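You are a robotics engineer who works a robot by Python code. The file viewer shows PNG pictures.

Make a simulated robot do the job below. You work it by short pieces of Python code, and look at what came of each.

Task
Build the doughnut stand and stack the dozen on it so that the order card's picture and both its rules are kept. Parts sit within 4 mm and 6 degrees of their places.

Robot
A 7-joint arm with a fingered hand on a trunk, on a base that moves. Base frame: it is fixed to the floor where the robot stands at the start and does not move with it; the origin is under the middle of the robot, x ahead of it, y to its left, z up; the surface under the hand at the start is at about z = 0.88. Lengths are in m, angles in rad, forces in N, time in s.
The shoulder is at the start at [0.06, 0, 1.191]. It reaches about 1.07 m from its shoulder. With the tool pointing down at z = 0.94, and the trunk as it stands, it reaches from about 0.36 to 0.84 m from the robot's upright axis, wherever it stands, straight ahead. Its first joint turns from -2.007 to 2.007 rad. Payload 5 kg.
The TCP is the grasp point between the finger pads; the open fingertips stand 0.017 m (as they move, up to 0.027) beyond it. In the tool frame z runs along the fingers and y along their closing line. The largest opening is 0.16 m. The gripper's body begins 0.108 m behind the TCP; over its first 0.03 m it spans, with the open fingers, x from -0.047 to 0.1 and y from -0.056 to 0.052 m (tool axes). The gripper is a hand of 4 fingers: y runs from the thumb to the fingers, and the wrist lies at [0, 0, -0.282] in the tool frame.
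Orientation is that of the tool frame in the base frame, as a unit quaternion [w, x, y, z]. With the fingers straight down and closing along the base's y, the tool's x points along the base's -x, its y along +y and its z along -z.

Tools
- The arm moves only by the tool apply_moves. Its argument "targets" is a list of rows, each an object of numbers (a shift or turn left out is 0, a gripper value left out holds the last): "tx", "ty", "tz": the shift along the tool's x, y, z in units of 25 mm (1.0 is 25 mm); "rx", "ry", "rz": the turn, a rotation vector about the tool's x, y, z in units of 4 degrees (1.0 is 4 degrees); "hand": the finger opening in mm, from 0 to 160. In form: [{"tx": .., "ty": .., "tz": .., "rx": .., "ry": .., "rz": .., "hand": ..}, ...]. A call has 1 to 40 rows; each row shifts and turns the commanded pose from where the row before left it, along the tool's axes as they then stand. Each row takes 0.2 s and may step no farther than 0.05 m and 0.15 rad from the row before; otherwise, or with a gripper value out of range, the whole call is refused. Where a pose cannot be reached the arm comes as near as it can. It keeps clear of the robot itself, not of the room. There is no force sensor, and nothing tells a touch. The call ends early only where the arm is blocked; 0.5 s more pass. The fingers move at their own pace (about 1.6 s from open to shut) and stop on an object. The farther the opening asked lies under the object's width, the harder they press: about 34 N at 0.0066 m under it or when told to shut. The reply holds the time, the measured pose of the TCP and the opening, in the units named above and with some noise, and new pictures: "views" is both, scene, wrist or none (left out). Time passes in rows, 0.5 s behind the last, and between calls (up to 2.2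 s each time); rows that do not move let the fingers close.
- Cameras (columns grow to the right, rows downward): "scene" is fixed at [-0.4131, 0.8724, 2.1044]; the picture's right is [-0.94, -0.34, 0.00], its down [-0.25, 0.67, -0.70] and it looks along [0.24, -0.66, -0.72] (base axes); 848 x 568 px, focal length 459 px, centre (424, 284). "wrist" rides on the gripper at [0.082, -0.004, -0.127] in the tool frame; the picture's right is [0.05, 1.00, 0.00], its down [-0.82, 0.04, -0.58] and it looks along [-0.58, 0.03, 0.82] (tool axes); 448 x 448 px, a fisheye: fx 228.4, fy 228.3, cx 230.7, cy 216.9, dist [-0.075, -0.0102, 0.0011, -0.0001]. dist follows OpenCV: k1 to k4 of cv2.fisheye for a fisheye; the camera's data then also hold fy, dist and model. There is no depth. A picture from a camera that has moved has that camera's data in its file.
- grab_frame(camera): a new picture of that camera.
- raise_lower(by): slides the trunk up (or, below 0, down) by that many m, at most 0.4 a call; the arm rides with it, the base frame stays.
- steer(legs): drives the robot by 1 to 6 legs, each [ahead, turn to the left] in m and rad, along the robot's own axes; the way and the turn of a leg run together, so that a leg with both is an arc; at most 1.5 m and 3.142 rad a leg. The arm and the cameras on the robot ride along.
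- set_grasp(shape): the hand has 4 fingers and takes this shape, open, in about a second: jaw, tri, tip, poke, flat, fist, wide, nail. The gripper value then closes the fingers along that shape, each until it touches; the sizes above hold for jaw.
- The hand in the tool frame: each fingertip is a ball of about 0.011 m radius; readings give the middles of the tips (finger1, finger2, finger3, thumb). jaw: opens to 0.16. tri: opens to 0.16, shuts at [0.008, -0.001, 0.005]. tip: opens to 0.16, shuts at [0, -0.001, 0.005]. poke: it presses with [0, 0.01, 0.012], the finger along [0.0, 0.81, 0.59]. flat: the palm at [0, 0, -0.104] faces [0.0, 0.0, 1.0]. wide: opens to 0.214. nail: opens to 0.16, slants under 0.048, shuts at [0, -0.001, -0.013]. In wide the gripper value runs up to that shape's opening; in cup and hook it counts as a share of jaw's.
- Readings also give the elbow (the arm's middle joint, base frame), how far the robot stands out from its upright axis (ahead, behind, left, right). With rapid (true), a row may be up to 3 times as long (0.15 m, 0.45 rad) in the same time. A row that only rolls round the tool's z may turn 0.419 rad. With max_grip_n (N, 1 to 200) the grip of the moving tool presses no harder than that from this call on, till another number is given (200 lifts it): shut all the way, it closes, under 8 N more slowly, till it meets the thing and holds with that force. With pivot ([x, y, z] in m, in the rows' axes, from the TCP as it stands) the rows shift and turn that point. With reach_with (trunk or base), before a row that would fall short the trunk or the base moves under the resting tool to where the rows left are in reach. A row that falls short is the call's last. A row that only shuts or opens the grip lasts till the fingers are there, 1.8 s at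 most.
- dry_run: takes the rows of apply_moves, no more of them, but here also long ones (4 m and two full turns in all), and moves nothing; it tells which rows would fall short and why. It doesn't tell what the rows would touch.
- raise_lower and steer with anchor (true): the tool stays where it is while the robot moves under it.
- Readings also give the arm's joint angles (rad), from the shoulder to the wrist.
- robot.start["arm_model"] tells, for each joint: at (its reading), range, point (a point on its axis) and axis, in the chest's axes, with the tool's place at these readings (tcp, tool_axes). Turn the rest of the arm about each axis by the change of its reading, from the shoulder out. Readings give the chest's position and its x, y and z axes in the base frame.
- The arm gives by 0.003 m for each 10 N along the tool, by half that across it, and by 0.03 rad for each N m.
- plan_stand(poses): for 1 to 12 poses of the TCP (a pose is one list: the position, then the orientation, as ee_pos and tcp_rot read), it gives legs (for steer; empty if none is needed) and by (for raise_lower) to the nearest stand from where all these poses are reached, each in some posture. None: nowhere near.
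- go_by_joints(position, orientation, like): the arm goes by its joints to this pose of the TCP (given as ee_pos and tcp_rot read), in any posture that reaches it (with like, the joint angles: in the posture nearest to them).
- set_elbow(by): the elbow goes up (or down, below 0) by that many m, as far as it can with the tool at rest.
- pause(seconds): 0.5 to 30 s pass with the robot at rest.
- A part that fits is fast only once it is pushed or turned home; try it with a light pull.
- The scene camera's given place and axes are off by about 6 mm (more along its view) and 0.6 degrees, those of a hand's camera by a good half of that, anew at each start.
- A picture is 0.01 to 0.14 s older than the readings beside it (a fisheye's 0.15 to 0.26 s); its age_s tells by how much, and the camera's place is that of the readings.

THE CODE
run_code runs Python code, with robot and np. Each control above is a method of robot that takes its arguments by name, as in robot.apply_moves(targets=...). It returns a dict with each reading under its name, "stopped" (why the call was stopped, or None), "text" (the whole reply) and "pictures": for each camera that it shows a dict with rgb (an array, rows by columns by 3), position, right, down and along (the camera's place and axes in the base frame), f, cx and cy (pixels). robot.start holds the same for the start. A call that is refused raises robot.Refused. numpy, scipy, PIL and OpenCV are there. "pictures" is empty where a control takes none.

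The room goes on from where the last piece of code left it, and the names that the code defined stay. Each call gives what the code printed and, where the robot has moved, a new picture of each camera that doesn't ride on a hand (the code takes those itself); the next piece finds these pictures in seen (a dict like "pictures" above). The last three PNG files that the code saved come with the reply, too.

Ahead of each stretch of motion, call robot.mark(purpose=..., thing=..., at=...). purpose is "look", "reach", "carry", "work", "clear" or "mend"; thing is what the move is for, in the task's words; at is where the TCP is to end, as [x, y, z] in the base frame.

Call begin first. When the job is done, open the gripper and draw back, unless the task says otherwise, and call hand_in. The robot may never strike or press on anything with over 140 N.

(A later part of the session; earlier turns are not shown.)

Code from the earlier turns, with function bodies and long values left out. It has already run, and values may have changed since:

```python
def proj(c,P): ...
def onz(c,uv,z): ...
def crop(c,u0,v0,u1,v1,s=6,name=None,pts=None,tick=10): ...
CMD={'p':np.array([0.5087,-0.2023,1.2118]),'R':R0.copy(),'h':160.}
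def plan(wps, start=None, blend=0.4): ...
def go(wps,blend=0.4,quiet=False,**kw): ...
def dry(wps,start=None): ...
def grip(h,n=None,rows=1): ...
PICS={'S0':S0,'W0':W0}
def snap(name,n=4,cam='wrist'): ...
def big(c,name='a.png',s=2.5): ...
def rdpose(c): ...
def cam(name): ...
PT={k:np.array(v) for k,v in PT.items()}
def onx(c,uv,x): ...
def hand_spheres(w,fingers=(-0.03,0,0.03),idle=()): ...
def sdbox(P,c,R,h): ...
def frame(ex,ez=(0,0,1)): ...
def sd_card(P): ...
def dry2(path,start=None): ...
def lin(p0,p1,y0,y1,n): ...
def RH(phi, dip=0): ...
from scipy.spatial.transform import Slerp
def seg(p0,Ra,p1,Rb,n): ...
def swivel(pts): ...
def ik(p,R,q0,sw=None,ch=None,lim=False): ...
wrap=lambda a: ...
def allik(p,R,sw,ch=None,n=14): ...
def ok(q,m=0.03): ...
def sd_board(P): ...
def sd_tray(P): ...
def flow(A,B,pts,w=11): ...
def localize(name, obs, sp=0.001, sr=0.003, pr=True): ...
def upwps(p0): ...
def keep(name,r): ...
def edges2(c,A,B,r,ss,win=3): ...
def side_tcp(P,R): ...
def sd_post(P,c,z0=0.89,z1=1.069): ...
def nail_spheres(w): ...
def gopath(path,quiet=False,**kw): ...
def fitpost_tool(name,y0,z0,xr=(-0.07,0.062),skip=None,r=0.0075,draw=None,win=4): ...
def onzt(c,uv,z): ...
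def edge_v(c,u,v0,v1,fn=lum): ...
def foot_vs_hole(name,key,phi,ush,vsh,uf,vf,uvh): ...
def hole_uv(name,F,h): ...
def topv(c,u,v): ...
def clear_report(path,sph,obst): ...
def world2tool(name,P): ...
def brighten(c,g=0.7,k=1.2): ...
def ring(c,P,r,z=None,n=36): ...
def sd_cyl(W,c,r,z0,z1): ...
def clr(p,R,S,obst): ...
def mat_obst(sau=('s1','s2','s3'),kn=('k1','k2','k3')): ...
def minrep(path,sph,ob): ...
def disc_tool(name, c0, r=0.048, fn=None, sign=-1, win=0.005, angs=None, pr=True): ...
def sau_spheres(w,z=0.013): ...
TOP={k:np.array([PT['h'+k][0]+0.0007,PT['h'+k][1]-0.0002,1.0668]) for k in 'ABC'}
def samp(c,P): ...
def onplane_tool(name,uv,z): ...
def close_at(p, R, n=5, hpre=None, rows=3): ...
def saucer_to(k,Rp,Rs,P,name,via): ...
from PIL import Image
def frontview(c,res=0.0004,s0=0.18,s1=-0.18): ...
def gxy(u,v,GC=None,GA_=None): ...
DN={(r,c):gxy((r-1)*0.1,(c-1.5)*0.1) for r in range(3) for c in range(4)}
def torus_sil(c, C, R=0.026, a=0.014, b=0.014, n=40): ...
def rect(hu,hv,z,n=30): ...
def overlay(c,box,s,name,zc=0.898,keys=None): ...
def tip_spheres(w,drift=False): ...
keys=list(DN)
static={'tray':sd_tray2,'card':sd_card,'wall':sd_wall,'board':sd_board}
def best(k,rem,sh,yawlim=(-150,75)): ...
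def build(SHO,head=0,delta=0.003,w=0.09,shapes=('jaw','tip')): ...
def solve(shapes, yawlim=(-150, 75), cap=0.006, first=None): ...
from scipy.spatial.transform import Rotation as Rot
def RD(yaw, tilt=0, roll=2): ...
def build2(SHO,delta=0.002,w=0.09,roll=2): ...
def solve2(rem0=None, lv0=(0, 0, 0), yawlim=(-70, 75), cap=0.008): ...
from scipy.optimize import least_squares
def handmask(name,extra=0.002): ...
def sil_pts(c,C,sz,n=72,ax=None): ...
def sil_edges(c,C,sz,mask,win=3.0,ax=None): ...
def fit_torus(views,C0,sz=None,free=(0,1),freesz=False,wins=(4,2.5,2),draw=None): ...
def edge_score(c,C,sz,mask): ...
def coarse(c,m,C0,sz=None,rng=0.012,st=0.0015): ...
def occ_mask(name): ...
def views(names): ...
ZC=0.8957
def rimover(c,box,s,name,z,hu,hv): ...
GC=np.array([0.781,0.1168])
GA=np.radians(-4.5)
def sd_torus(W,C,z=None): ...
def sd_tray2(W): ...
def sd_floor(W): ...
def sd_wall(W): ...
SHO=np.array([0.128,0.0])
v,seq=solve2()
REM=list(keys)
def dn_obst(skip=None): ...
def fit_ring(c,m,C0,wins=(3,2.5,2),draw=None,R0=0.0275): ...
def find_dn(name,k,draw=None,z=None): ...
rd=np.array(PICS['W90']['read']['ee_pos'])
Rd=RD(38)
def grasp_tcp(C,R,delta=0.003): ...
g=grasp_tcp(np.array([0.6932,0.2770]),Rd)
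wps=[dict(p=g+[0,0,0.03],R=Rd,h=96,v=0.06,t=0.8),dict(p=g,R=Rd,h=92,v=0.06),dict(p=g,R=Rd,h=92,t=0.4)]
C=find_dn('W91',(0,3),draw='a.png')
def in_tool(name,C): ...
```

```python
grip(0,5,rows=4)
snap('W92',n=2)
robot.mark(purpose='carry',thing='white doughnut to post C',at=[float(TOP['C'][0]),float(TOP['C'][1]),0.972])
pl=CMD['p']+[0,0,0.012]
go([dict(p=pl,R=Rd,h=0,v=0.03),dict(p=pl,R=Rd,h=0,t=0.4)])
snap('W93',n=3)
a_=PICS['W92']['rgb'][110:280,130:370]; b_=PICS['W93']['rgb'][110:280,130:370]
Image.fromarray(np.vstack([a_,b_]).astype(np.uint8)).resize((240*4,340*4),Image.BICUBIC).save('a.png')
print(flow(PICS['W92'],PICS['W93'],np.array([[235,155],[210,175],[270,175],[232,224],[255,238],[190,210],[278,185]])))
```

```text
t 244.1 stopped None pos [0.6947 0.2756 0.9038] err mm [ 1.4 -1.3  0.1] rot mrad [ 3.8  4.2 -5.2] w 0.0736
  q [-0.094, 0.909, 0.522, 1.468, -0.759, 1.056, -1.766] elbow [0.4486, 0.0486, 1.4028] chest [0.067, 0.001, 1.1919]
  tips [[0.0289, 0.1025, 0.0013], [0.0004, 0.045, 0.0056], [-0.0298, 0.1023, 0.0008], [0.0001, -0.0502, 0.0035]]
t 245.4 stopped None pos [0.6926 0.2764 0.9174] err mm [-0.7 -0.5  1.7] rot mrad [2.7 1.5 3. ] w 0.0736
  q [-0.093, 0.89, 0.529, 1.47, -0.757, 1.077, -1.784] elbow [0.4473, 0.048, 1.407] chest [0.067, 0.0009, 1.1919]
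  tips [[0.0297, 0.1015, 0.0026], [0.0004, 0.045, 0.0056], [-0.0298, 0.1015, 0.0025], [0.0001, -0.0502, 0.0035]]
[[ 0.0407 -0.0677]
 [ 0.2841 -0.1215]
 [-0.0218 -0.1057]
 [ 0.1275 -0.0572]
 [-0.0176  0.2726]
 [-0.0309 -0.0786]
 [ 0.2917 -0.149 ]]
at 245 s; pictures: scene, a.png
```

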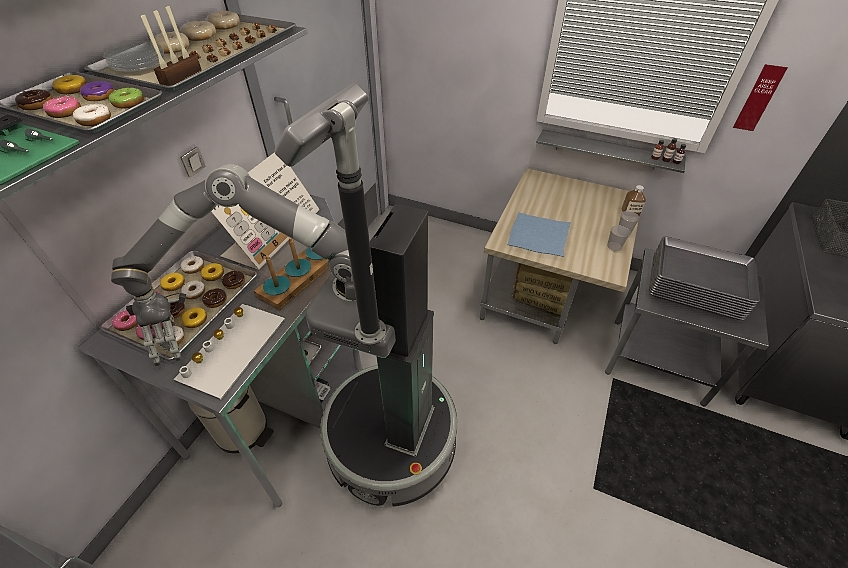

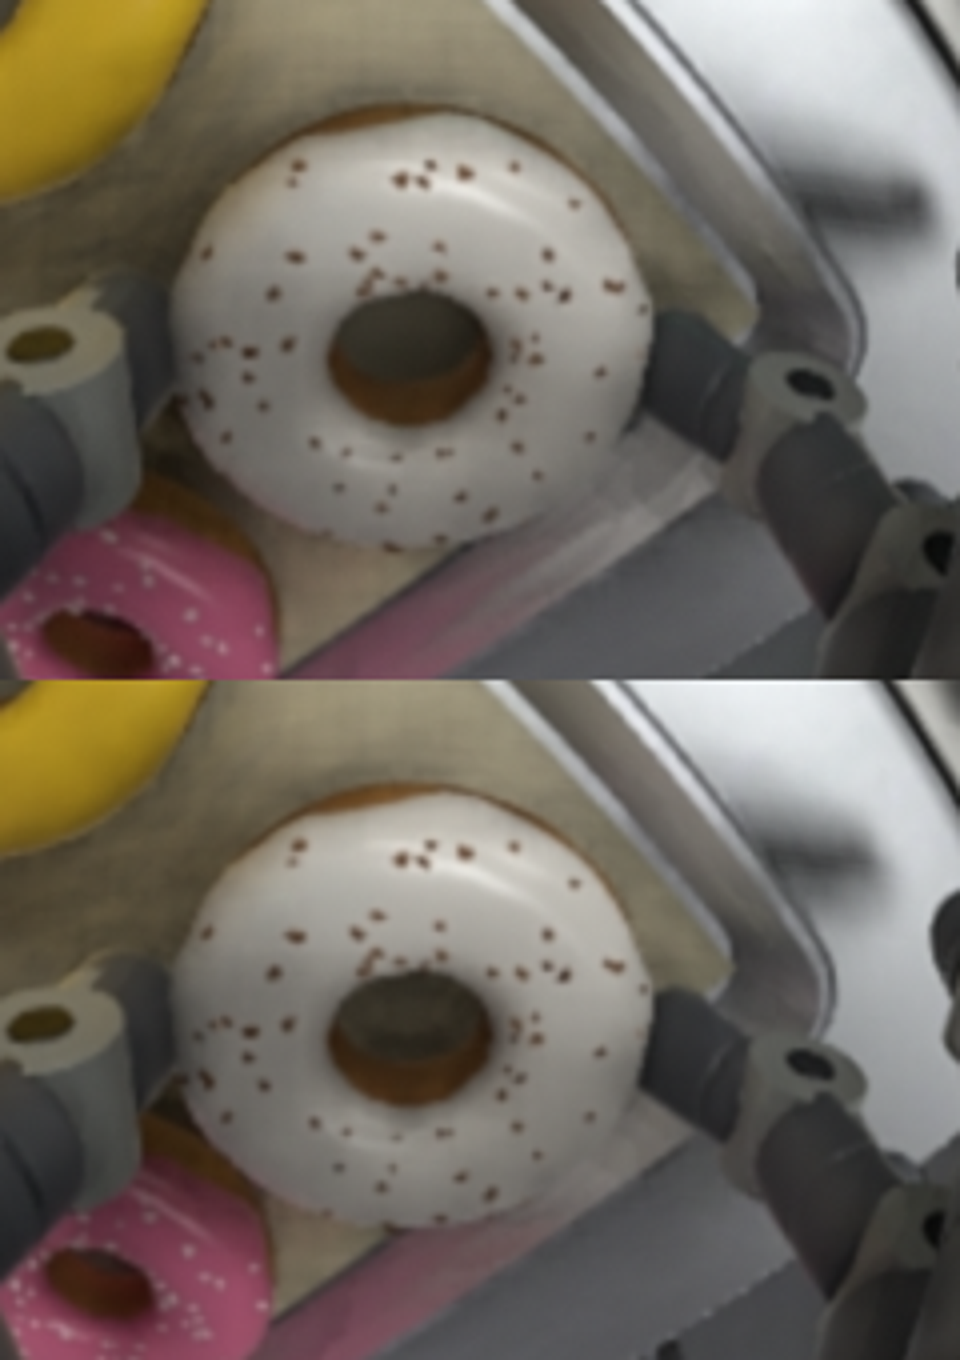

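```python
for n,k,uv in (('W76','A',(228.9,310.2)),('W82','B',(235.2,311.5)),('W88','C',(241.3,309.0)),('W75','A',(237.5,305))):
    rd=PICS[n]['read']; z=rd['ee_pos'][2]-1.0548
    T=onplane_tool(n,uv,z)-[0.0075,0,0]
    p,R=rdpose(PICS[n]); print(n,k,T,p+R@T,PICS[n]['cmd']['p']+PICS[n]['cmd']['R']@T,TOP[k])
def don_spheres(w):
    S=tip_spheres(0.078,True)
    ex=[[0.0266*np.cos(t),0.0266*np.sin(t),0.008,0.0138] for t in np.linspace(0,2*np.pi,24,endpoint=False)]
    return np.vstack([S,ex])
LV={'A':0,'B':0,'C':0}
def stand_obst(skip=None):
    o={}
    for k in 'ABC':
        o['sau'+k]=(lambda W,k=k: sd_cyl(W,PT['h'+k],0.048,0.915,0.925))
        if LV[k] and k!=skip: o['st'+k]=(lambda W,k=k: sd_cyl(W,PT['h'+k],0.043,0.915,0.925+0.028*LV[k]))
    return o
```

```text
W76 A [-0.0014 -0.0029 -0.0838] [ 0.4815 -0.0358  1.0548] [ 0.4823 -0.0362  1.0548] [ 0.4793 -0.0345  1.0668]
W82 B [-0.0015 -0.0006 -0.0842] [ 0.457  -0.1391  1.0548] [ 0.4573 -0.14    1.0552] [ 0.4552 -0.1412  1.0668]
W88 C [ 0.0002  0.0014 -0.0841] [ 0.4295 -0.249   1.0548] [ 0.4302 -0.2482  1.0551] [ 0.4297 -0.2478  1.0668]
W75 A [ 0.0023 -0.0001 -0.0837] [ 0.4771 -0.0349  1.0548] [ 0.4778 -0.0353  1.0547] [ 0.4793 -0.0345  1.0668]
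at 245 s; pictures: none, as the robot has not moved
```

```python
TOP['A'][:2]=(0.4812,-0.0356); TOP['B'][:2]=(0.4565,-0.1402); TOP['C'][:2]=(0.4298,-0.2484)
Hh=onplane_tool('W93',(232.9,194.4),0.008); print(Hh)
def carry_wps(k,Rs,Rp,Hh,zend=1.072):
    pc=CMD['p'].copy()
    ov=TOP[k]-Rp@Hh; ov[2]=1.112
    d=ov[:2]-pc[:2]; L=np.linalg.norm(d); u=d/L
    sl=Slerp([0,1],Rot.from_matrix([Rs,Rp]))
    # distance along the way at which the load must be above the post tops
    sA=np.dot(TOP['A'][:2]-pc[:2],u); s1=min(max(sA-0.13,0.08),L-0.1)
    wps=[dict(p=pc+[0,0,0.035],R=Rs,h=0,v=0.10),
         dict(p=np.r_[pc[:2]+u*s1*0.35,1.04],R=sl(0.15).as_matrix(),h=0,v=0.19),
         dict(p=np.r_[pc[:2]+u*s1,1.118],R=sl(s1/L).as_matrix(),h=0,v=0.21),
         dict(p=np.r_[ov[:2]-u*0.02,1.118],R=Rp,h=0,v=0.21),
         dict(p=np.r_[ov[:2],1.106],R=Rp,h=0,v=0.07),
         dict(p=np.r_[ov[:2],1.098],R=Rp,h=0,t=0.3),
         dict(p=np.r_[ov[:2],zend],R=Rp,h=0,v=0.06),
         dict(p=np.r_[ov[:2],zend],R=Rp,h=0,t=0.2)]
    return wps
from scipy.spatial.transform import Slerp
REM.remove((0,3))
RpC=RD(20)
wps=carry_wps('C',Rd,RpC,Hh)
ob=dn_obst(); ob.update(stand_obst()); ob.pop('floor')
minrep(plan(wps),don_spheres,ob)
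print(dry(wps))
```

```text
[ 0.0008 -0.0008  0.008 ]
26 rows; {'pC': (4, 23), 'pB': (12, 24), 'tray': (17, 0), 'd13': (23, 0), 'd02': (24, 0), 'cup3': (25, 0), 'pA': (32, 13)}
every row is in reach
fingertips at the last pose, as now bent (base frame): [[0.368, -0.164, 1.073], [0.415, -0.206, 1.067], [0.424, -0.143, 1.073], [0.448, -0.296, 1.066]]
at 245 s; pictures: scene
```

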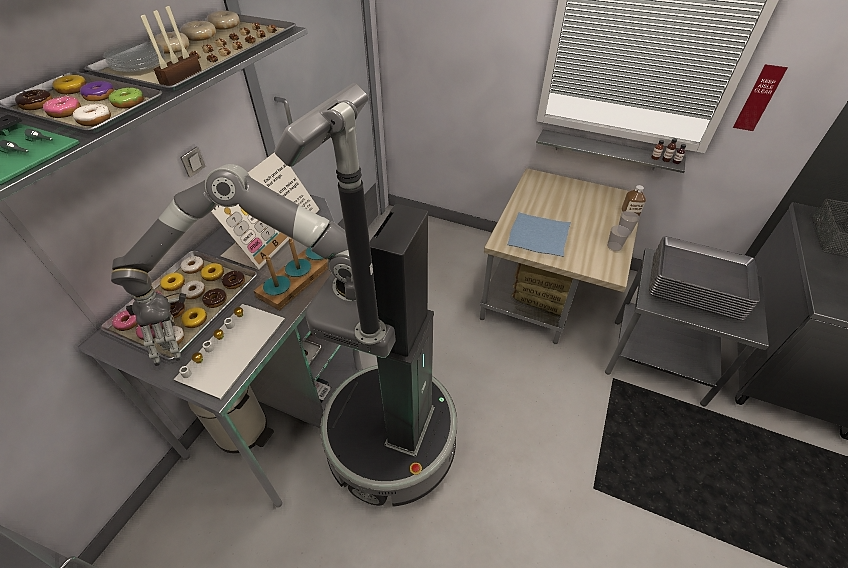

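```python
RpC=RD(23)
wps=carry_wps('C',Rd,RpC,Hh,zend=1.075)
minrep(plan(wps),don_spheres,ob)
go(wps)
snap('W94',n=3); big(PICS['W94'],'b.png',2)
c=cam('W94')
crop(brighten(PICS['W94'],0.8,1.1),205,168,265,228,s=14,name='a.png',tick=5,pts=ring(c,TOP['C'],0.0045,n=16))
```

```text
25 rows; {'pC': (4, 23), 'tray': (18, 0), 'pB': (18, 23), 'd13': (23, 0), 'd02': (24, 0), 'cup3': (25, 0), 'pA': (32, 12)}
t 250.5 stopped None pos [ 0.4296 -0.249   1.0742] err mm [-0.7 -1.4 -0.8] rot mrad [ 2.4 -2.6  3.5] w 0.0733
  q [0.906, 0.08, 0.213, 2.176, -0.286, 1.072, -2.96] elbow [0.1771, -0.0531, 1.5758] chest [0.0669, 0.0007, 1.1919]
  tips [[0.0297, 0.1015, 0.0026], [0.0004, 0.045, 0.0056], [-0.0306, 0.0998, 0.0018], [0.0001, -0.0502, 0.0035]]
at 251 s; pictures: scene, b.png, a.png
```

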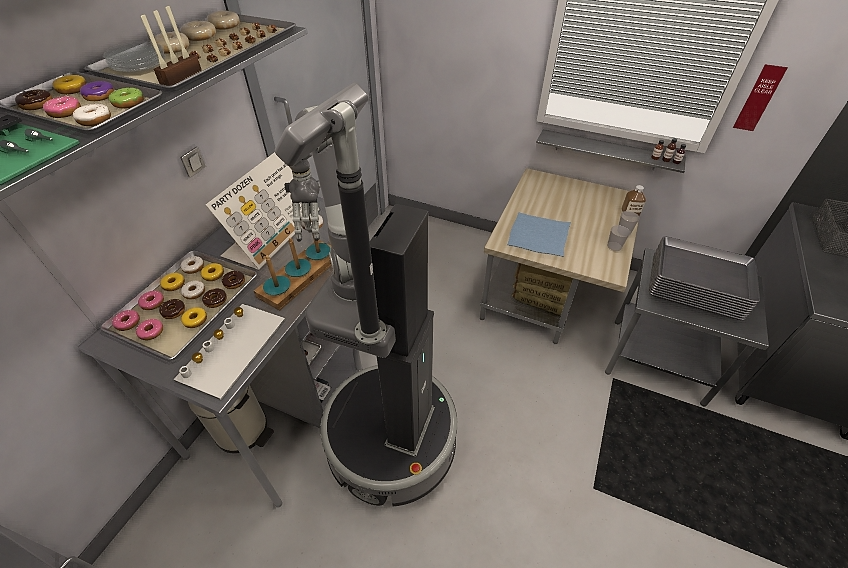

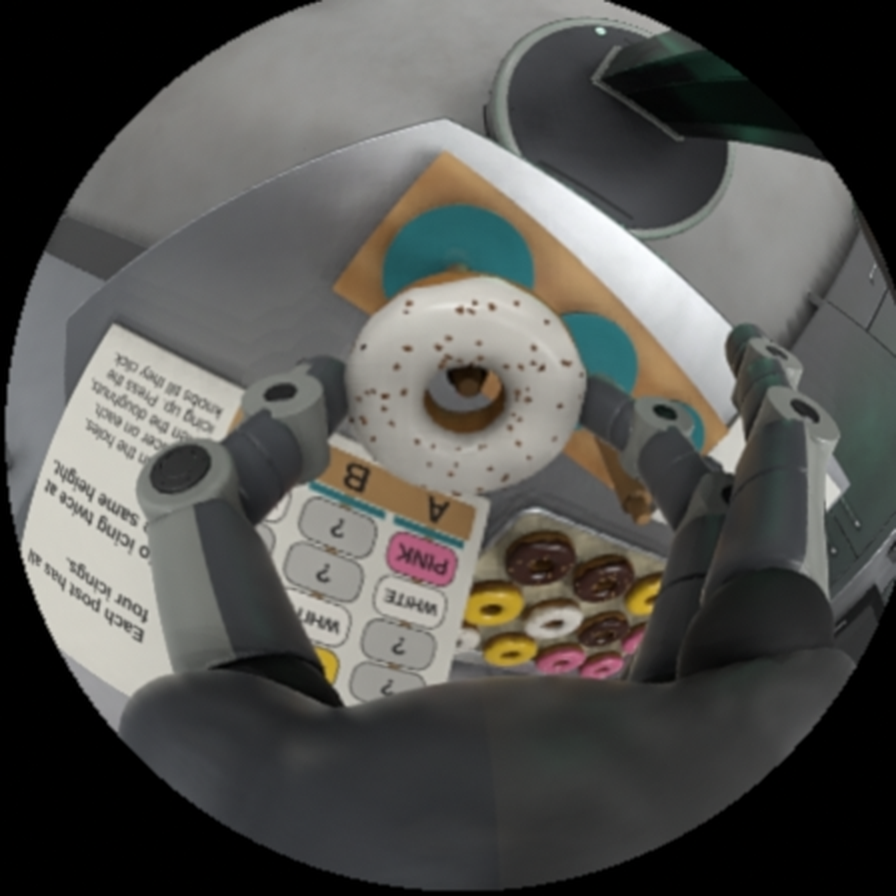

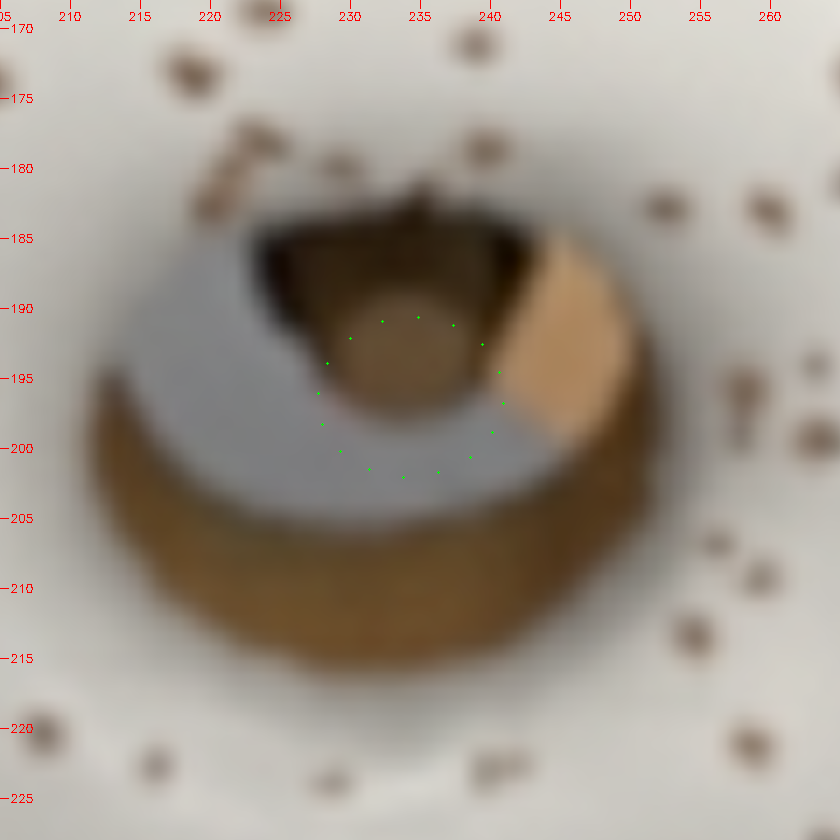

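```python
def lower_release(k,Rp,corr,zrel,name,what):
    p1=CMD['p']+Rp@np.array([corr[0],corr[1],0]); p1[2]=zrel
    robot_rows=[dict(p=np.r_[p1[:2],max(CMD['p'][2]-0.012,zrel+0.012)],R=Rp,h=0,v=0.06),dict(p=p1+[0,0,0.01],R=Rp,h=0,v=0.11),dict(p=p1,R=Rp,h=0,v=0.04)]
    go(robot_rows)
    snap(name+'a',n=2)
    robot.mark(purpose='clear',thing=what,at=p1.tolist())
    go([dict(p=p1,R=Rp,h=92,t=0.2),dict(p=p1,R=Rp,h=92,t=0.2)],blend=0.0)
    snap(name,n=3); LV[k]+=1
lower_release('C',RpC,(0.0006,0.001),0.971,'W95','white doughnut on post C')
big(PICS['W95'],'b.png',2)
def on_post(name,k,lev,draw=None):
    c=cam(name); m=handmask(name); m[150:,212:256]=1
    z=0.9245+0.0138+0.0276*lev
    C,sz,e,n=fit_torus([(c,m)],coarse(c,m,[*PT['h'+k][:2],z],sz=[0.0275,0.0135,0.0138],rng=0.006),sz=[0.0275,0.0135,0.0138],free=(0,1,2),wins=(3,2.5,2),draw=draw)
    print('on post',k,C,'off axis mm',np.round((C[:2]-PT['h'+k][:2])*1000,1),'z expected',round(z,4),'res',round(e,2),n); return C
on_post('W95','C',0,'a.png')
```

```text
t 252.4 stopped None pos [ 0.4302 -0.2467  0.9696] err mm [ 0.8  0.2 -1.4] rot mrad [ 3.9 -0.2  1.2] w 0.0733
  q [0.925, 0.286, 0.246, 2.26, -0.276, 0.742, -2.787] elbow [0.2205, -0.1099, 1.553] chest [0.0669, 0.0006, 1.1919]
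  tips [[0.0297, 0.1015, 0.0026], [0.0004, 0.045, 0.0056], [-0.0306, 0.0998, 0.0018], [0.0001, -0.0502, 0.0035]]
t 254.0 stopped None pos [ 0.4302 -0.2466  0.9701] err mm [ 0.8  0.3 -0.9] rot mrad [ 3.9 -0.2  1.2] w 0.0916
  q [0.925, 0.284, 0.246, 2.262, -0.274, 0.742, -2.787] elbow [0.2239, -0.1135, 1.5512] chest [0.0669, 0.0007, 1.1919]
  tips [[0.0301, 0.1239, -0.0151], [-0.0005, 0.0563, 0.0052], [-0.0299, 0.1251, -0.0157], [0.0002, -0.058, 0.0038]]
on post C [ 0.4303 -0.2472  0.9412] off axis mm [0.8 1.7] z expected 0.9383 res 0.25 61
at 254 s; pictures: scene, b.png, a.png
```

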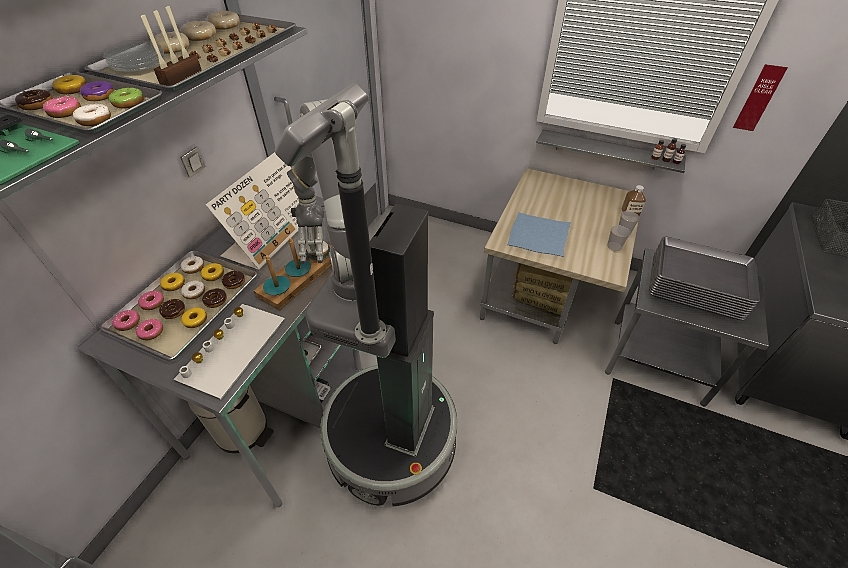

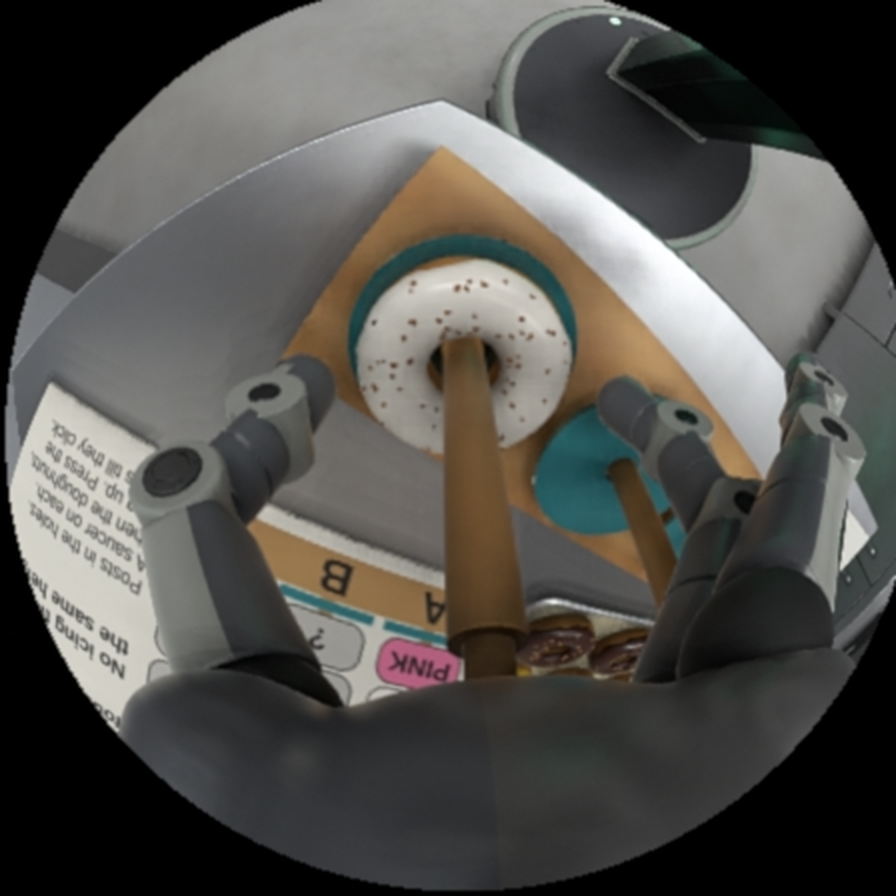

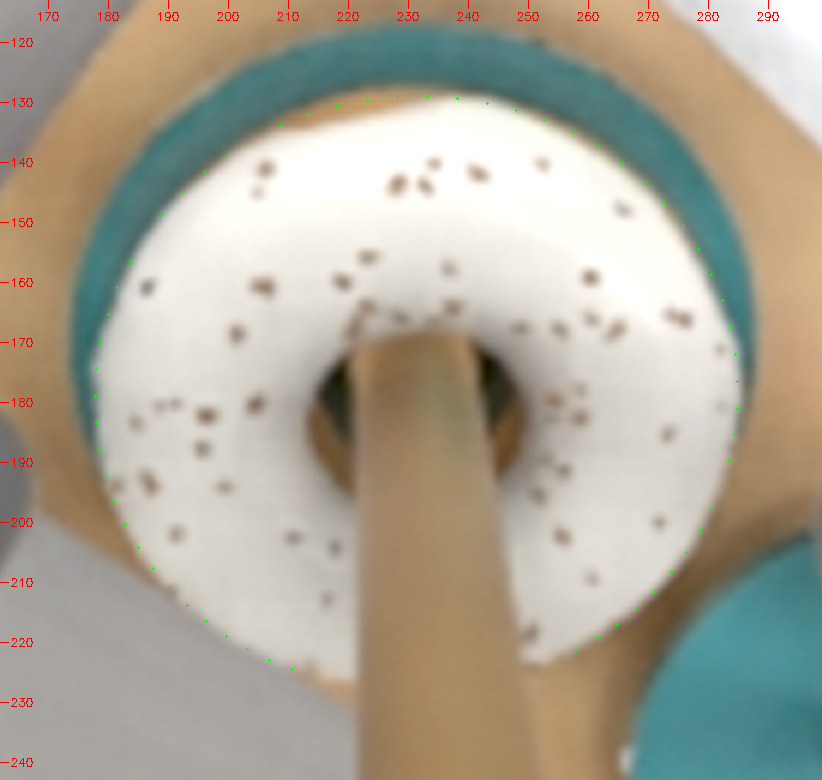

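```python
for k in [(1,3),(0,2),(1,2)]:
    for n in ('W90','W91','W93'): find_dn(n,k)
def reach_wps(k,R,g,h=92,zhov=None):
    pc=CMD['p'].copy(); Rs=CMD['R']
    d=g[:2]-pc[:2]; L=np.linalg.norm(d); u=d/L
    sl=Slerp([0,1],Rot.from_matrix([Rs,R]))
    sA=np.dot(TOP['A'][:2]-pc[:2],u); s1=min(max(sA+0.10,0.09),L-0.03)
    wps=[dict(p=np.r_[pc[:2],max(1.095,pc[2]+0.01)],R=Rs,h=h,v=0.2),
         dict(p=np.r_[pc[:2]+u*0.035,1.114],R=sl(0.05).as_matrix(),h=h,v=0.2),
         dict(p=np.r_[pc[:2]+u*s1,1.108],R=sl(min(1,1.1*s1/L)).as_matrix(),h=h,v=0.235),
         dict(p=np.r_[g[:2]-u*0.012,0.985],R=R,h=h,v=0.235),
         dict(p=g+[0,0,0.03],R=R,h=h,v=0.16)]
    if zhov is None: wps+=[dict(p=g,R=R,h=h,v=0.06),dict(p=g,R=R,h=h,t=0.3)]
    else: wps[-1]['p']=np.r_[g[:2],zhov]; wps+=[dict(p=np.r_[g[:2],zhov],R=R,h=h,t=0.4)]
    return wps
```

```text
doughnut (1, 3) [0.7974 0.271  0.8957] vs map mm [3.7 2.6] R 0.0272 res 0.28 72
doughnut (1, 3) [0.7943 0.2677 0.8957] vs map mm [ 0.6 -0.7] R 0.0295 res 0.27 34
doughnut (1, 3) [0.7945 0.2676 0.8957] vs map mm [ 0.8 -0.7] R 0.0305 res 0.27 31
doughnut (0, 2) [0.6872 0.1752 0.8957] vs map mm [0.9 0.3] R 0.0274 res 0.16 72
doughnut (0, 2) [0.6871 0.1751 0.8957] vs map mm [0.8 0.2] R 0.0274 res 0.24 72
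doughnut (0, 2) [0.6859 0.174  0.8957] vs map mm [-0.4 -1. ] R 0.0279 res 0.18 72
doughnut (1, 2) [0.7875 0.1692 0.8957] vs map mm [1.8 2. ] R 0.0285 res 0.22 45
doughnut (1, 2) [0.787  0.1699 0.8957] vs map mm [1.3 2.7] R 0.029 res 0.26 49
doughnut (1, 2) [0.7875 0.1685 0.8957] vs map mm [1.8 1.4] R 0.0296 res 0.26 49
at 254 s; pictures: none, as the robot has not moved
```

```python
DN[1,3]=np.array([0.7952,0.2690]); DN[0,2]=np.array([0.6867,0.1748]); DN[1,2]=np.array([0.7865,0.1685])
k=(1,3); Rd=RD(48); g=grasp_tcp(DN[k],Rd)
wps=reach_wps(k,Rd,g,h=94)
ob=dn_obst(); ob.update(stand_obst())
minrep(plan(wps),tip_spheres,ob)
robot.mark(purpose='reach',thing='pink doughnut',at=g.tolist())
go(wps)
snap('W96',n=3); big(PICS['W96'],'b.png',2)
C=find_dn('W96',k,draw='a.png'); print(world2tool('W96',C))
```

```text
25 rows; {'floor': (3, 23), 'd13': (7, 23), 'tray': (10, 23), 'stC': (14, 0), 'pB': (15, 0), 'd23': (16, 23), 'pC': (20, 0)}
t 259.2 stopped None pos [0.7953 0.2694 0.9034] err mm [-0.   0.5 -0.3] rot mrad [1.2 2.5 0.9] w 0.0935
  q [-0.148, 1.129, 0.478, 0.99, -0.815, 1.333, -2.211] elbow [0.4836, 0.0694, 1.3296] chest [0.0669, 0.001, 1.1922]
  tips [[0.0301, 0.1239, -0.0151], [-0.0001, 0.0577, 0.006], [-0.0299, 0.1251, -0.0157], [0.0007, -0.0586, 0.0041]]
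doughnut (1, 3) [0.7939 0.271  0.8957] vs map mm [-1.3  2. ] R 0.028 res 0.27 67
[-0.0002  0.0018  0.0078]
at 259 s; pictures: scene, b.png, a.png
```

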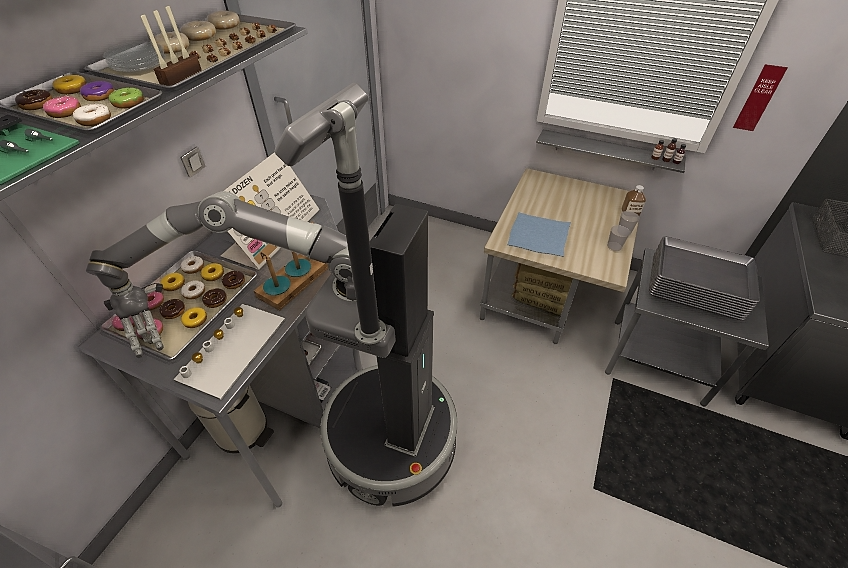

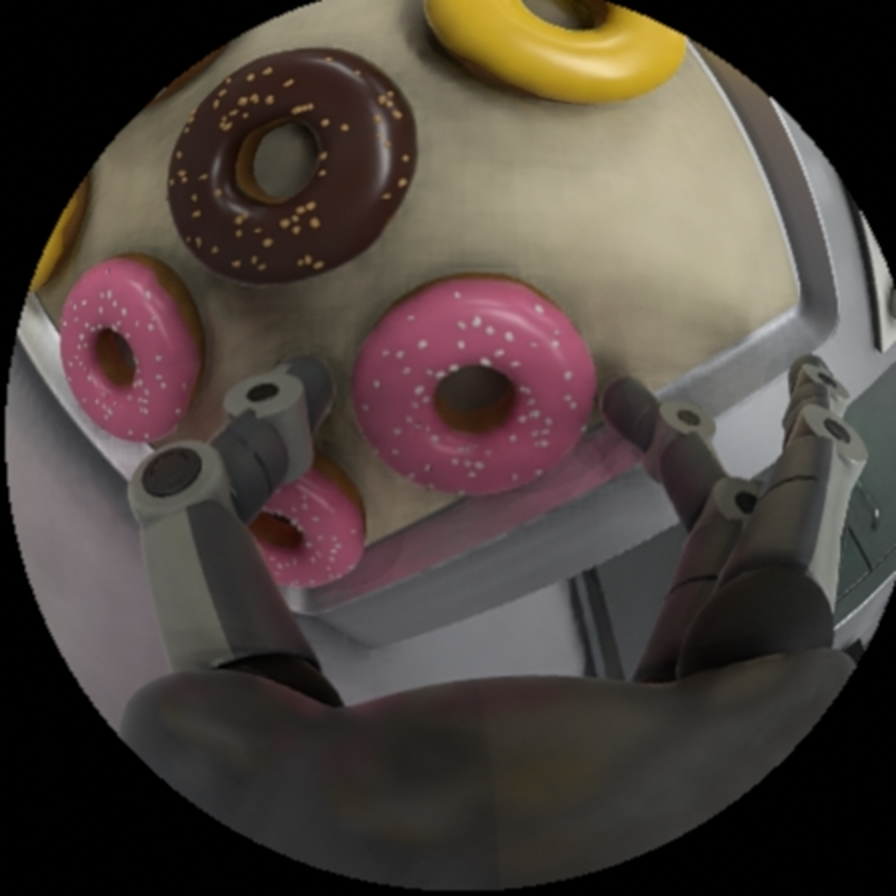

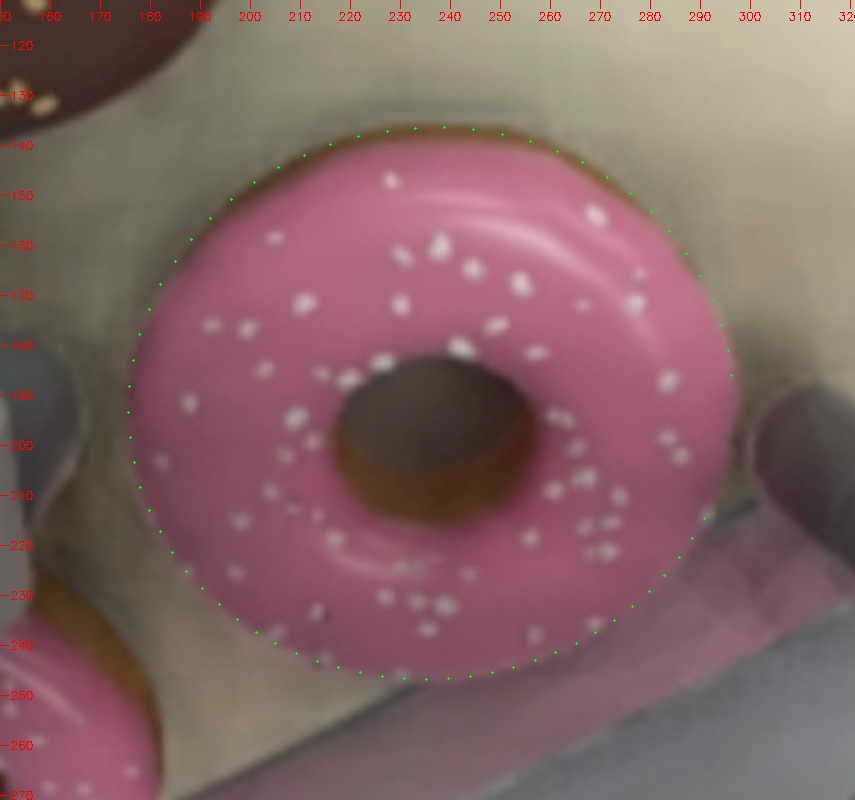

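```python
def grab(k,name,corr=None):
    R=CMD['R']
    if corr is not None and np.linalg.norm(corr)>0.0012: close_at(CMD['p']+R@np.array([corr[0],corr[1],0]),R,5,rows=4)
    else: grip(0,5,rows=4)
    snap(name,n=3)
    C=find_dn(name,k); H=world2tool(name,C)+[0.0007,0,0]; print('in hand',H)
    REM.remove(k)
    return H
def zrel_for(k): return max(0.971,0.9245+0.0138+0.028*LV[k]+0.008+0.0025)
def place_wps(k,Rs,Rp,H,zrel):
    wps=carry_wps(k,Rs,Rp,H)[:-2]
    top=wps[-1]['p']
    f=(zrel-0.008-0.903)/(1.0668-0.903)
    axis=PT['h'+k][:2]+np.array([0.0004,0.0002])
    tgt=axis+(TOP[k][:2]-axis)*f
    end=np.r_[tgt-(Rp@H)[:2],zrel]
    wps+=[dict(p=np.r_[top[:2],1.058],R=Rp,h=0,v=0.07)]
    if zrel<1.04: wps+=[dict(p=end+[0,0,0.012],R=Rp,h=0,v=0.12)]
    wps+=[dict(p=end,R=Rp,h=0,v=0.04),dict(p=end,R=Rp,h=0,t=0.2)]
    return wps
def carry(k,Rp,H,name,what,zrel=None):
    zrel=zrel or zrel_for(k)
    wps=place_wps(k,CMD['R'],Rp,H,zrel)
    ob=dn_obst(); ob.update(stand_obst(k)); ob.pop('floor')
    minrep(plan(wps),don_spheres,ob)
    robot.mark(purpose='carry',thing=what,at=wps[-1]['p'].tolist())
    go(wps)
    snap(name,n=3)
    crop(brighten(PICS[name],0.8,1.05),130,105,350,345,s=4,name='a.png')
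H=grab((1,3),'W97')
RpA=RD(35)
carry('A',RpA,H,'W98','pink doughnut to post A')
```

```text
8 0.2693 0.9042] err mm [-0.5  0.4  0.5] rot mrad [2.  0.7 0.9] w 0.0731
  q [-0.148, 1.127, 0.478, 0.991, -0.815, 1.333, -2.211] elbow [0.4836, 0.0694, 1.3296] chest [0.0669, 0.0009, 1.1922]
  tips [[0.0303, 0.0998, 0.0026], [0.001, 0.0453, 0.0059], [-0.03, 0.0999, 0.0021], [0.0001, -0.0497, 0.0043]]
t 686.2 stopped None pos [0.7948 0.2693 0.9042] err mm [-0.5  0.4  0.5] rot mrad [2.  0.7 0.9] w 0.0731
  q [-0.148, 1.127, 0.478, 0.991, -0.815, 1.333, -2.211] elbow [0.4836, 0.0694, 1.3296] chest [0.0669, 0.0009, 1.1922]
  tips [[0.0303, 0.0998, 0.0026], [0.001, 0.0453, 0.0059], [-0.03, 0.0999, 0.0021], [0.0001, -0.0497, 0.0043]]
t 687.1 stopped None pos [0.7948 0.2693 0.9042] err mm [-0.5  0.4  0.5] rot mrad [2.  0.7 0.9] w 0.0731
  q [-0.148, 1.127, 0.478, 0.991, -0.815, 1.333, -2.211] elbow [0.4836, 0.0694, 1.3296] chest [0.0669, 0.0009, 1.1922]
  tips [[0.0303, 0.0998, 0.0026], [0.001, 0.0453, 0.0059], [-0.03, 0.0999, 0.0021], [0.0001, -0.0497, 0.0043]]
t 688.0 stopped None pos [0.7948 0.2693 0.9042] err mm [-0.5  0.4  0.5] rot mrad [2.  0.7 0.9] w 0.0731
  q [-0.148, 1.127, 0.478, 0.991, -0.815, 1.333, -2.211] elbow [0.4836, 0.0694, 1.3296] chest [0.0669, 0.0009, 1.1922]
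  tips [[0.0303, 0.0998, 0.0026], [0.001, 0.0453, 0.0059], [-0.03, 0.0999, 0.0021], [0.0001, -0.0497, 0.0043]]
t 688.9 stopped None pos [0.7948 0.2693 0.9042] err mm [-0.5  0.4  0.5] rot mrad [2.  0.7 0.9] w 0.0731
  q [-0.148, 1.127, 0.478, 0.991, -0.815, 1.333, -2.211] elbow [0.4836, 0.0694, 1.3296] chest [0.0669, 0.0009, 1.1922]
  tips [[0.0303, 0.0998, 0.0026], [0.001, 0.0453, 0.0059], [-0.03, 0.0999, 0.0021], [0.0001, -0.0497, 0.0043]]
t 689.8 stopped None pos [0.7948 0.2693 0.9042] err mm [-0.5  0.4  0.5] rot mrad [2.  0.7 0.9] w 0.0731
  q [-0.148, 1.127, 0.478, 0.991, -0.815, 1.333, -2.211] elbow [0.4836, 0.0694, 1.3296] chest [0.0669, 0.0009, 1.1922]
  tips [[0.0303, 0.0998, 0.0026], [0.001, 0.0453, 0.0059], [-0.03, 0.0999, 0.0021], [0.0001, -0.0497, 0.0043]]
t 690.7 stopped None pos [0.7948 0.2693 0.9042] err mm [-0.5  0.4  0.5] rot mrad [2.  0.7 0.9] w 0.0731
  q [-0.148, 1.127, 0.478, 0.991, -0.815, 1.333, -2.211] elbow [0.4836, 0.0694, 1.3296] chest [0.0669, 0.0009, 1.1922]
  tips [[0.0303, 0.0998, 0.0026], [0.001, 0.0453, 0.0059], [-0.03, 0.0999, 0.0021], [0.0001, -0.0497, 0.0043]]
t 691.6 stopped None pos [0.7948 0.2693 0.9042] err mm [-0.5  0.4  0.5] rot mrad [2.  0.7 0.9] w 0.0731
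  q [-0.148, 1.127, 0.478, 0.991, -0.815, 1.333, -2.211] elbow [0.4836, 0.0694, 1.3296] chest [0.0669, 0.0009, 1.1922]
  tips [[0.0303, 0.0998, 0.0026], [0.001, 0.0453, 0.0059], [-0.03, 0.0999, 0.0021], [0.0001, -0.0497, 0.0043]]
t 692.5 stopped None pos [0.7948 0.2693 0.9042] err mm [-0.5  0.4  0.5] rot mrad [2.  0.7 0.9] w 0.0731
  q [-0.148, 1.127, 0.478, 0.991, -0.815, 1.333, -2.211] elbow [0.4836, 0.0694, 1.3296] chest [0.0669, 0.0009, 1.1922]
  tips [[0.0303, 0.0998, 0.0026], [0.001, 0.0453, 0.0059], [-0.03, 0.0999, 0.0021], [0.0001, -0.0497, 0.0043]]
t 693.4 stopped None pos [0.7948 0.2693 0.9042] err mm [-0.5  0.4  0.5] rot mrad [2.  0.7 0.9] w 0.0731
  q [-0.148, 1.127, 0.478, 0.991, -0.815, 1.333, -2.211] elbow [0.4836, 0.0694, 1.3296] chest [0.0669, 0.0009, 1.1922]
  tips [[0.0303, 0.0998, 0.0026], [0.001, 0.0453, 0.0059], [-0.03, 0.0999, 0.0021], [0.0001, -0.0497, 0.0043]]
t 694.3 stopped None pos [0.7948 0.2693 0.9042] err mm [-0.5  0.4  0.5] rot mrad [2.  0.7 0.9] w 0.0731
  q [-0.148, 1.127, 0.478, 0.991, -0.815, 1.333, -2.211] elbow [0.4836, 0.0694, 1.3296] chest [0.0669, 0.0009, 1.1922]
  tips [[0.0303, 0.0998, 0.0026], [0.001, 0.0453, 0.0059], [-0.03, 0.0999, 0.0021], [0.0001, -0.0497, 0.0043]]
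t 695.2 stopped None pos [0.7948 0.2693 0.9042] err mm [-0.5  0.4  0.5] rot mrad [2.  0.7 0.9] w 0.0731
  q [-0.148, 1.127, 0.478, 0.991, -0.815, 1.333, -2.211] elbow [0.4836, 0.0694, 1.3296] chest [0.0669, 0.0009, 1.1922]
  tips [[0.0303, 0.0998, 0.0026], [0.001, 0.0453, 0.0059], [-0.03, 0.0999, 0.0021], [0.0001, -0.0497, 0.0043]]
t 696.1 stopped None pos [0.7948 0.2693 0.9042] err mm [-0.5  0.4  0.5] rot mrad [2.  0.7 0.9] w 0.0731
  q [-0.148, 1.127, 0.478, 0.991, -0.815, 1.333, -2.211] elbow [0.4836, 0.0694, 1.3296] chest [0.0669, 0.0009, 1.1922]
  tips [[0.0303, 0.0998, 0.0026], [0.001, 0.0453, 0.0059], [-0.03, 0.0999, 0.0021], [0.0001, -0.0497, 0.0043]]
t 697.0 stopped None pos [0.7948 0.2693 0.9042] err mm [-0.5  0.4  0.5] rot mrad [2.  0.7 0.9] w 0.0731
  q [-0.148, 1.127, 0.478, 0.991, -0.815, 1.333, -2.211] elbow [0.4836, 0.0694, 1.3296] chest [0.0669, 0.0009, 1.1922]
  tips [[0.0303, 0.0998, 0.0026], [0.001, 0.0453, 0.0059], [-0.03, 0.0999, 0.0021], [0.0001, -0.0497, 0.0043]]
t 697.9 stopped None pos [0.7948 0.2693 0.9042] err mm [-0.5  0.4  0.5] rot mrad [2.  0.7 0.9] w 0.0731
  q [-0.148, 1.127, 0.478, 0.991, -0.815, 1.333, -2.211] elbow [0.4836, 0.0694, 1.3296] chest [0.0669, 0.0009, 1.1922]
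  tips [[0.0303, 0.0998, 0.0026], [0.001, 0.0453, 0.0059], [-0.03, 0.0999, 0.0021], [0.0001, -0.0497, 0.0043]]
t 698.8 stopped None pos [0.7948 0.2693 0.9042] err mm [-0.5  0.4  0.5] rot mrad [2.  0.7 0.9] w 0.0731
  q [-0.148, 1.127, 0.478, 0.991, -0.815, 1.333, -2.211] elbow [0.4836, 0.0694, 1.3296] chest [0.0669, 0.0009, 1.1922]
  tips [[0.0303, 0.0998, 0.0026], [0.001, 0.0453, 0.0059], [-0.03, 0.0999, 0.0021], [0.0001, -0.0497, 0.0043]]
t 699.7 stopped None pos [0.7948 0.2693 0.9042] err mm [-0.5  0.4  0.5] rot mrad [2.  0.7 0.9] w 0.0731
  q [-0.148, 1.127, 0.478, 0.991, -0.815, 1.333, -2.211] elbow [0.4836, 0.0694, 1.3296] chest [0.0669, 0.0009, 1.1922]
  tips [[0.0303, 0.0998, 0.0026], [0.001, 0.0453, 0.0059], [-0.03, 0.0999, 0.0021], [0.0001, -0.0497, 0.0043]]
t 700.6 stopped None pos [0.7948 0.2693 0.9042] err mm [-0.5  0.4  0.5] rot mrad [2.  0.7 0.9] w 0.0731
  q [-0.148, 1.127, 0.478, 0.991, -0.815, 1.333, -2.211] elbow [0.4836, 0.0694, 1.3296] chest [0.0669, 0.0009, 1.1922]
  tips [[0.0303, 0.0998, 0.0026], [0.001, 0.0453, 0.0059], [-0.03, 0.0999, 0.0021], [0.0001, -0.0497, 0.0043]]
t 701.5 stopped None pos [0.7948 0.2693 0.9042] err mm [-0.5  0.4  0.5] rot mrad [2.  0.7 0.9] w 0.0731
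  q [-0.148, 1.127, 0.478, 0.991, -0.815, 1.333, -2.211] elbow [0.4836, 0.0694, 1.3296] chest [0.0669, 0.0009, 1.1922]
  tips [[0.0303, 0.0998, 0.0026], [0.001, 0.0453, 0.0059], [-0.03, 0.0999, 0.0021], [0.0001, -0.0497, 0.0043]]
t 702.4 stopped None pos [0.7948 0.2693 0.9042] err mm [-0.5  0.4  0.5] rot mrad [2.  0.7 0.9] w 0.0731
  q [-0.148, 1.127, 0.478, 0.991, -0.815, 1.333, -2.211] elbow [0.4836, 0.0694, 1.3296] chest [0.0669, 0.0009, 1.1922]
  tips [[0.0303, 0.0998, 0.0026], [0.001, 0.0453, 0.0059], [-0.03, 0.0999, 0.0021], [0.0001, -0.0497, 0.0043]]
t 703.3 stopped None pos [0.7948 0.2693 0.9042] err mm [-0.5  0.4  0.5] rot mrad [2.  0.7 0.9] w 0.0731
  q [-0.148, 1.127, 0.478, 0.991, -0.815, 1.333, -2.211] elbow [0.4836, 0.0694, 1.3296] chest [0.0669, 0.0009, 1.1922]
  tips [[0.0303, 0.0998, 0.0026], [0.001, 0.0453, 0.0059], [-0.03, 0.0999, 0.0021], [0.0001, -0.0497, 0.0043]]
t 704.2 stopped None pos Traceback (most recent call last):
  File "code7", line 53, in snap
    c=grab(cam,n); c['read']={k:v for k,v in LAST.items() if k!='pictures'}; c['cmd']=dict(CMD); PICS[name]=c; return c
  File "code151", line 4, in grab
    else: grip(0,5,rows=4)
          ~~~~^^^^^^^^^^^^
  File "code7", line 50, in grip
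    r=robot.apply_moves(targets=[{'hand':h}]+[{'tx':0}]*(rows-1),**kw); CMD['h']=float(h); note(r); show(r); return r
                                                                                                    ~~~~^^^
  File "code7", line 11, in show
    print('t',r['time_s'],'stopped',r['stopped'],'pos',np.array(r['ee_pos']),'err mm',np.round((np.array(r['ee_pos'])-CMD['p'])*1000,1),'rot mrad',np.round(e*1000,1),'w',r['grip_width'])
    ~~~~~^^^^^^^^^^^^^^^^^^^^^^^^^^^^^^^^^^^^^^^^^^^^^^^^^^^^^^^^^^^^^^^^^^^^^^^^^^^^^^^^^^^^^^^^^^^^^^^^^^^^^^^^^^^^^^^^^^^^^^^^^^^^^^^^^^^^^^^^^^^^^^^^^^^^^^^^^^^^^^^^^^^^^^^^^^^^^^^^^
RecursionError: maximum recursion depth exceeded
at 704 s; pictures: scene
```

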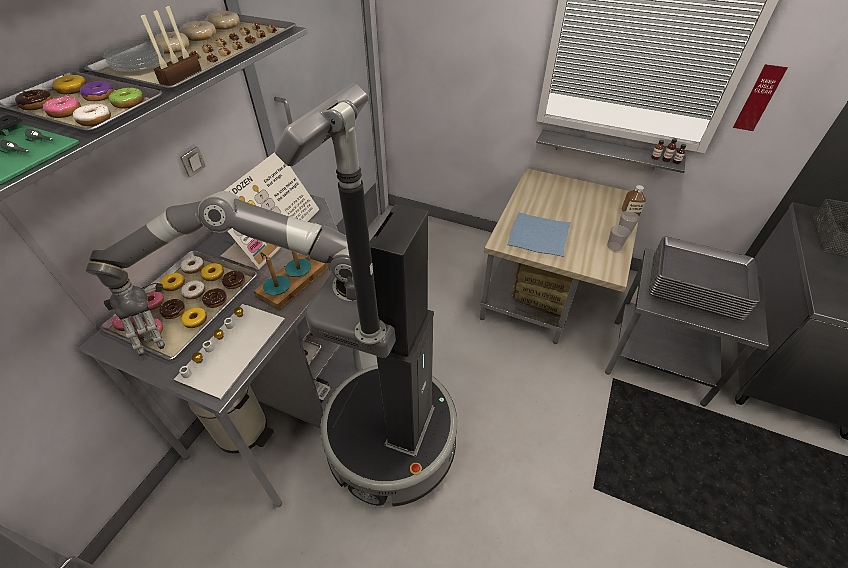

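```python
print(PICS['W96']['rgb'].dtype, PICS['W96'].keys())
DT=PICS['W96']['rgb'].dtype
def grab(cam='wrist',n=1):
    acc=None
    for i in range(n):
        r=robot.grab_frame(camera=cam); c=dict(r['pictures'][cam])
        acc=c['rgb'].astype(float) if acc is None else acc+c['rgb']
    c['rgb']=(np.round(acc/n) if DT==np.uint8 else acc/n).astype(DT)
    return c
def take_dn(k,name,corr=None):
    R=CMD['R']
    if corr is not None and np.linalg.norm(corr)>0.0012: close_at(CMD['p']+R@np.array([corr[0],corr[1],0]),R,5,rows=4)
    else: grip(0,5,rows=4)
    snap(name,n=3)
    C=find_dn(name,k); H=world2tool(name,C)+[0.0007,0,0]; print('in hand',H)
    REM.remove(k)
    return H
snap('W97',n=3)
C=find_dn('W97',(1,3),draw='a.png'); H=world2tool('W97',C)+[0.0007,0,0]; print(H, REM, CMD, LV)
print('carry' in globals(), 'place_wps' in globals())
```

```text
uint8 dict_keys(['position', 'right', 'down', 'along', 'f', 'cx', 'cy', 'fy', 'dist', 'model', 'age_s', 'rgb', 'read', 'cmd'])
doughnut (1, 3) [0.7952 0.2696 0.8957] vs map mm [0.  0.6] R 0.0273 res 0.24 55
[ 0.0002 -0.0004  0.0085] [(0, 0), (0, 1), (0, 2), (1, 0), (1, 1), (1, 2), (1, 3), (2, 0), (2, 1), (2, 2), (2, 3)] {'p': array([0.7953, 0.2689, 0.9037]), 'R': array([[-0.6691, -0.7427, -0.0259],
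       [-0.7431,  0.6687,  0.0234],
       [ 0.    ,  0.0349, -0.9994]]), 'h': 0.0} {'A': 0, 'B': 0, 'C': 1}
True True
at 704 s; pictures: a.png
```

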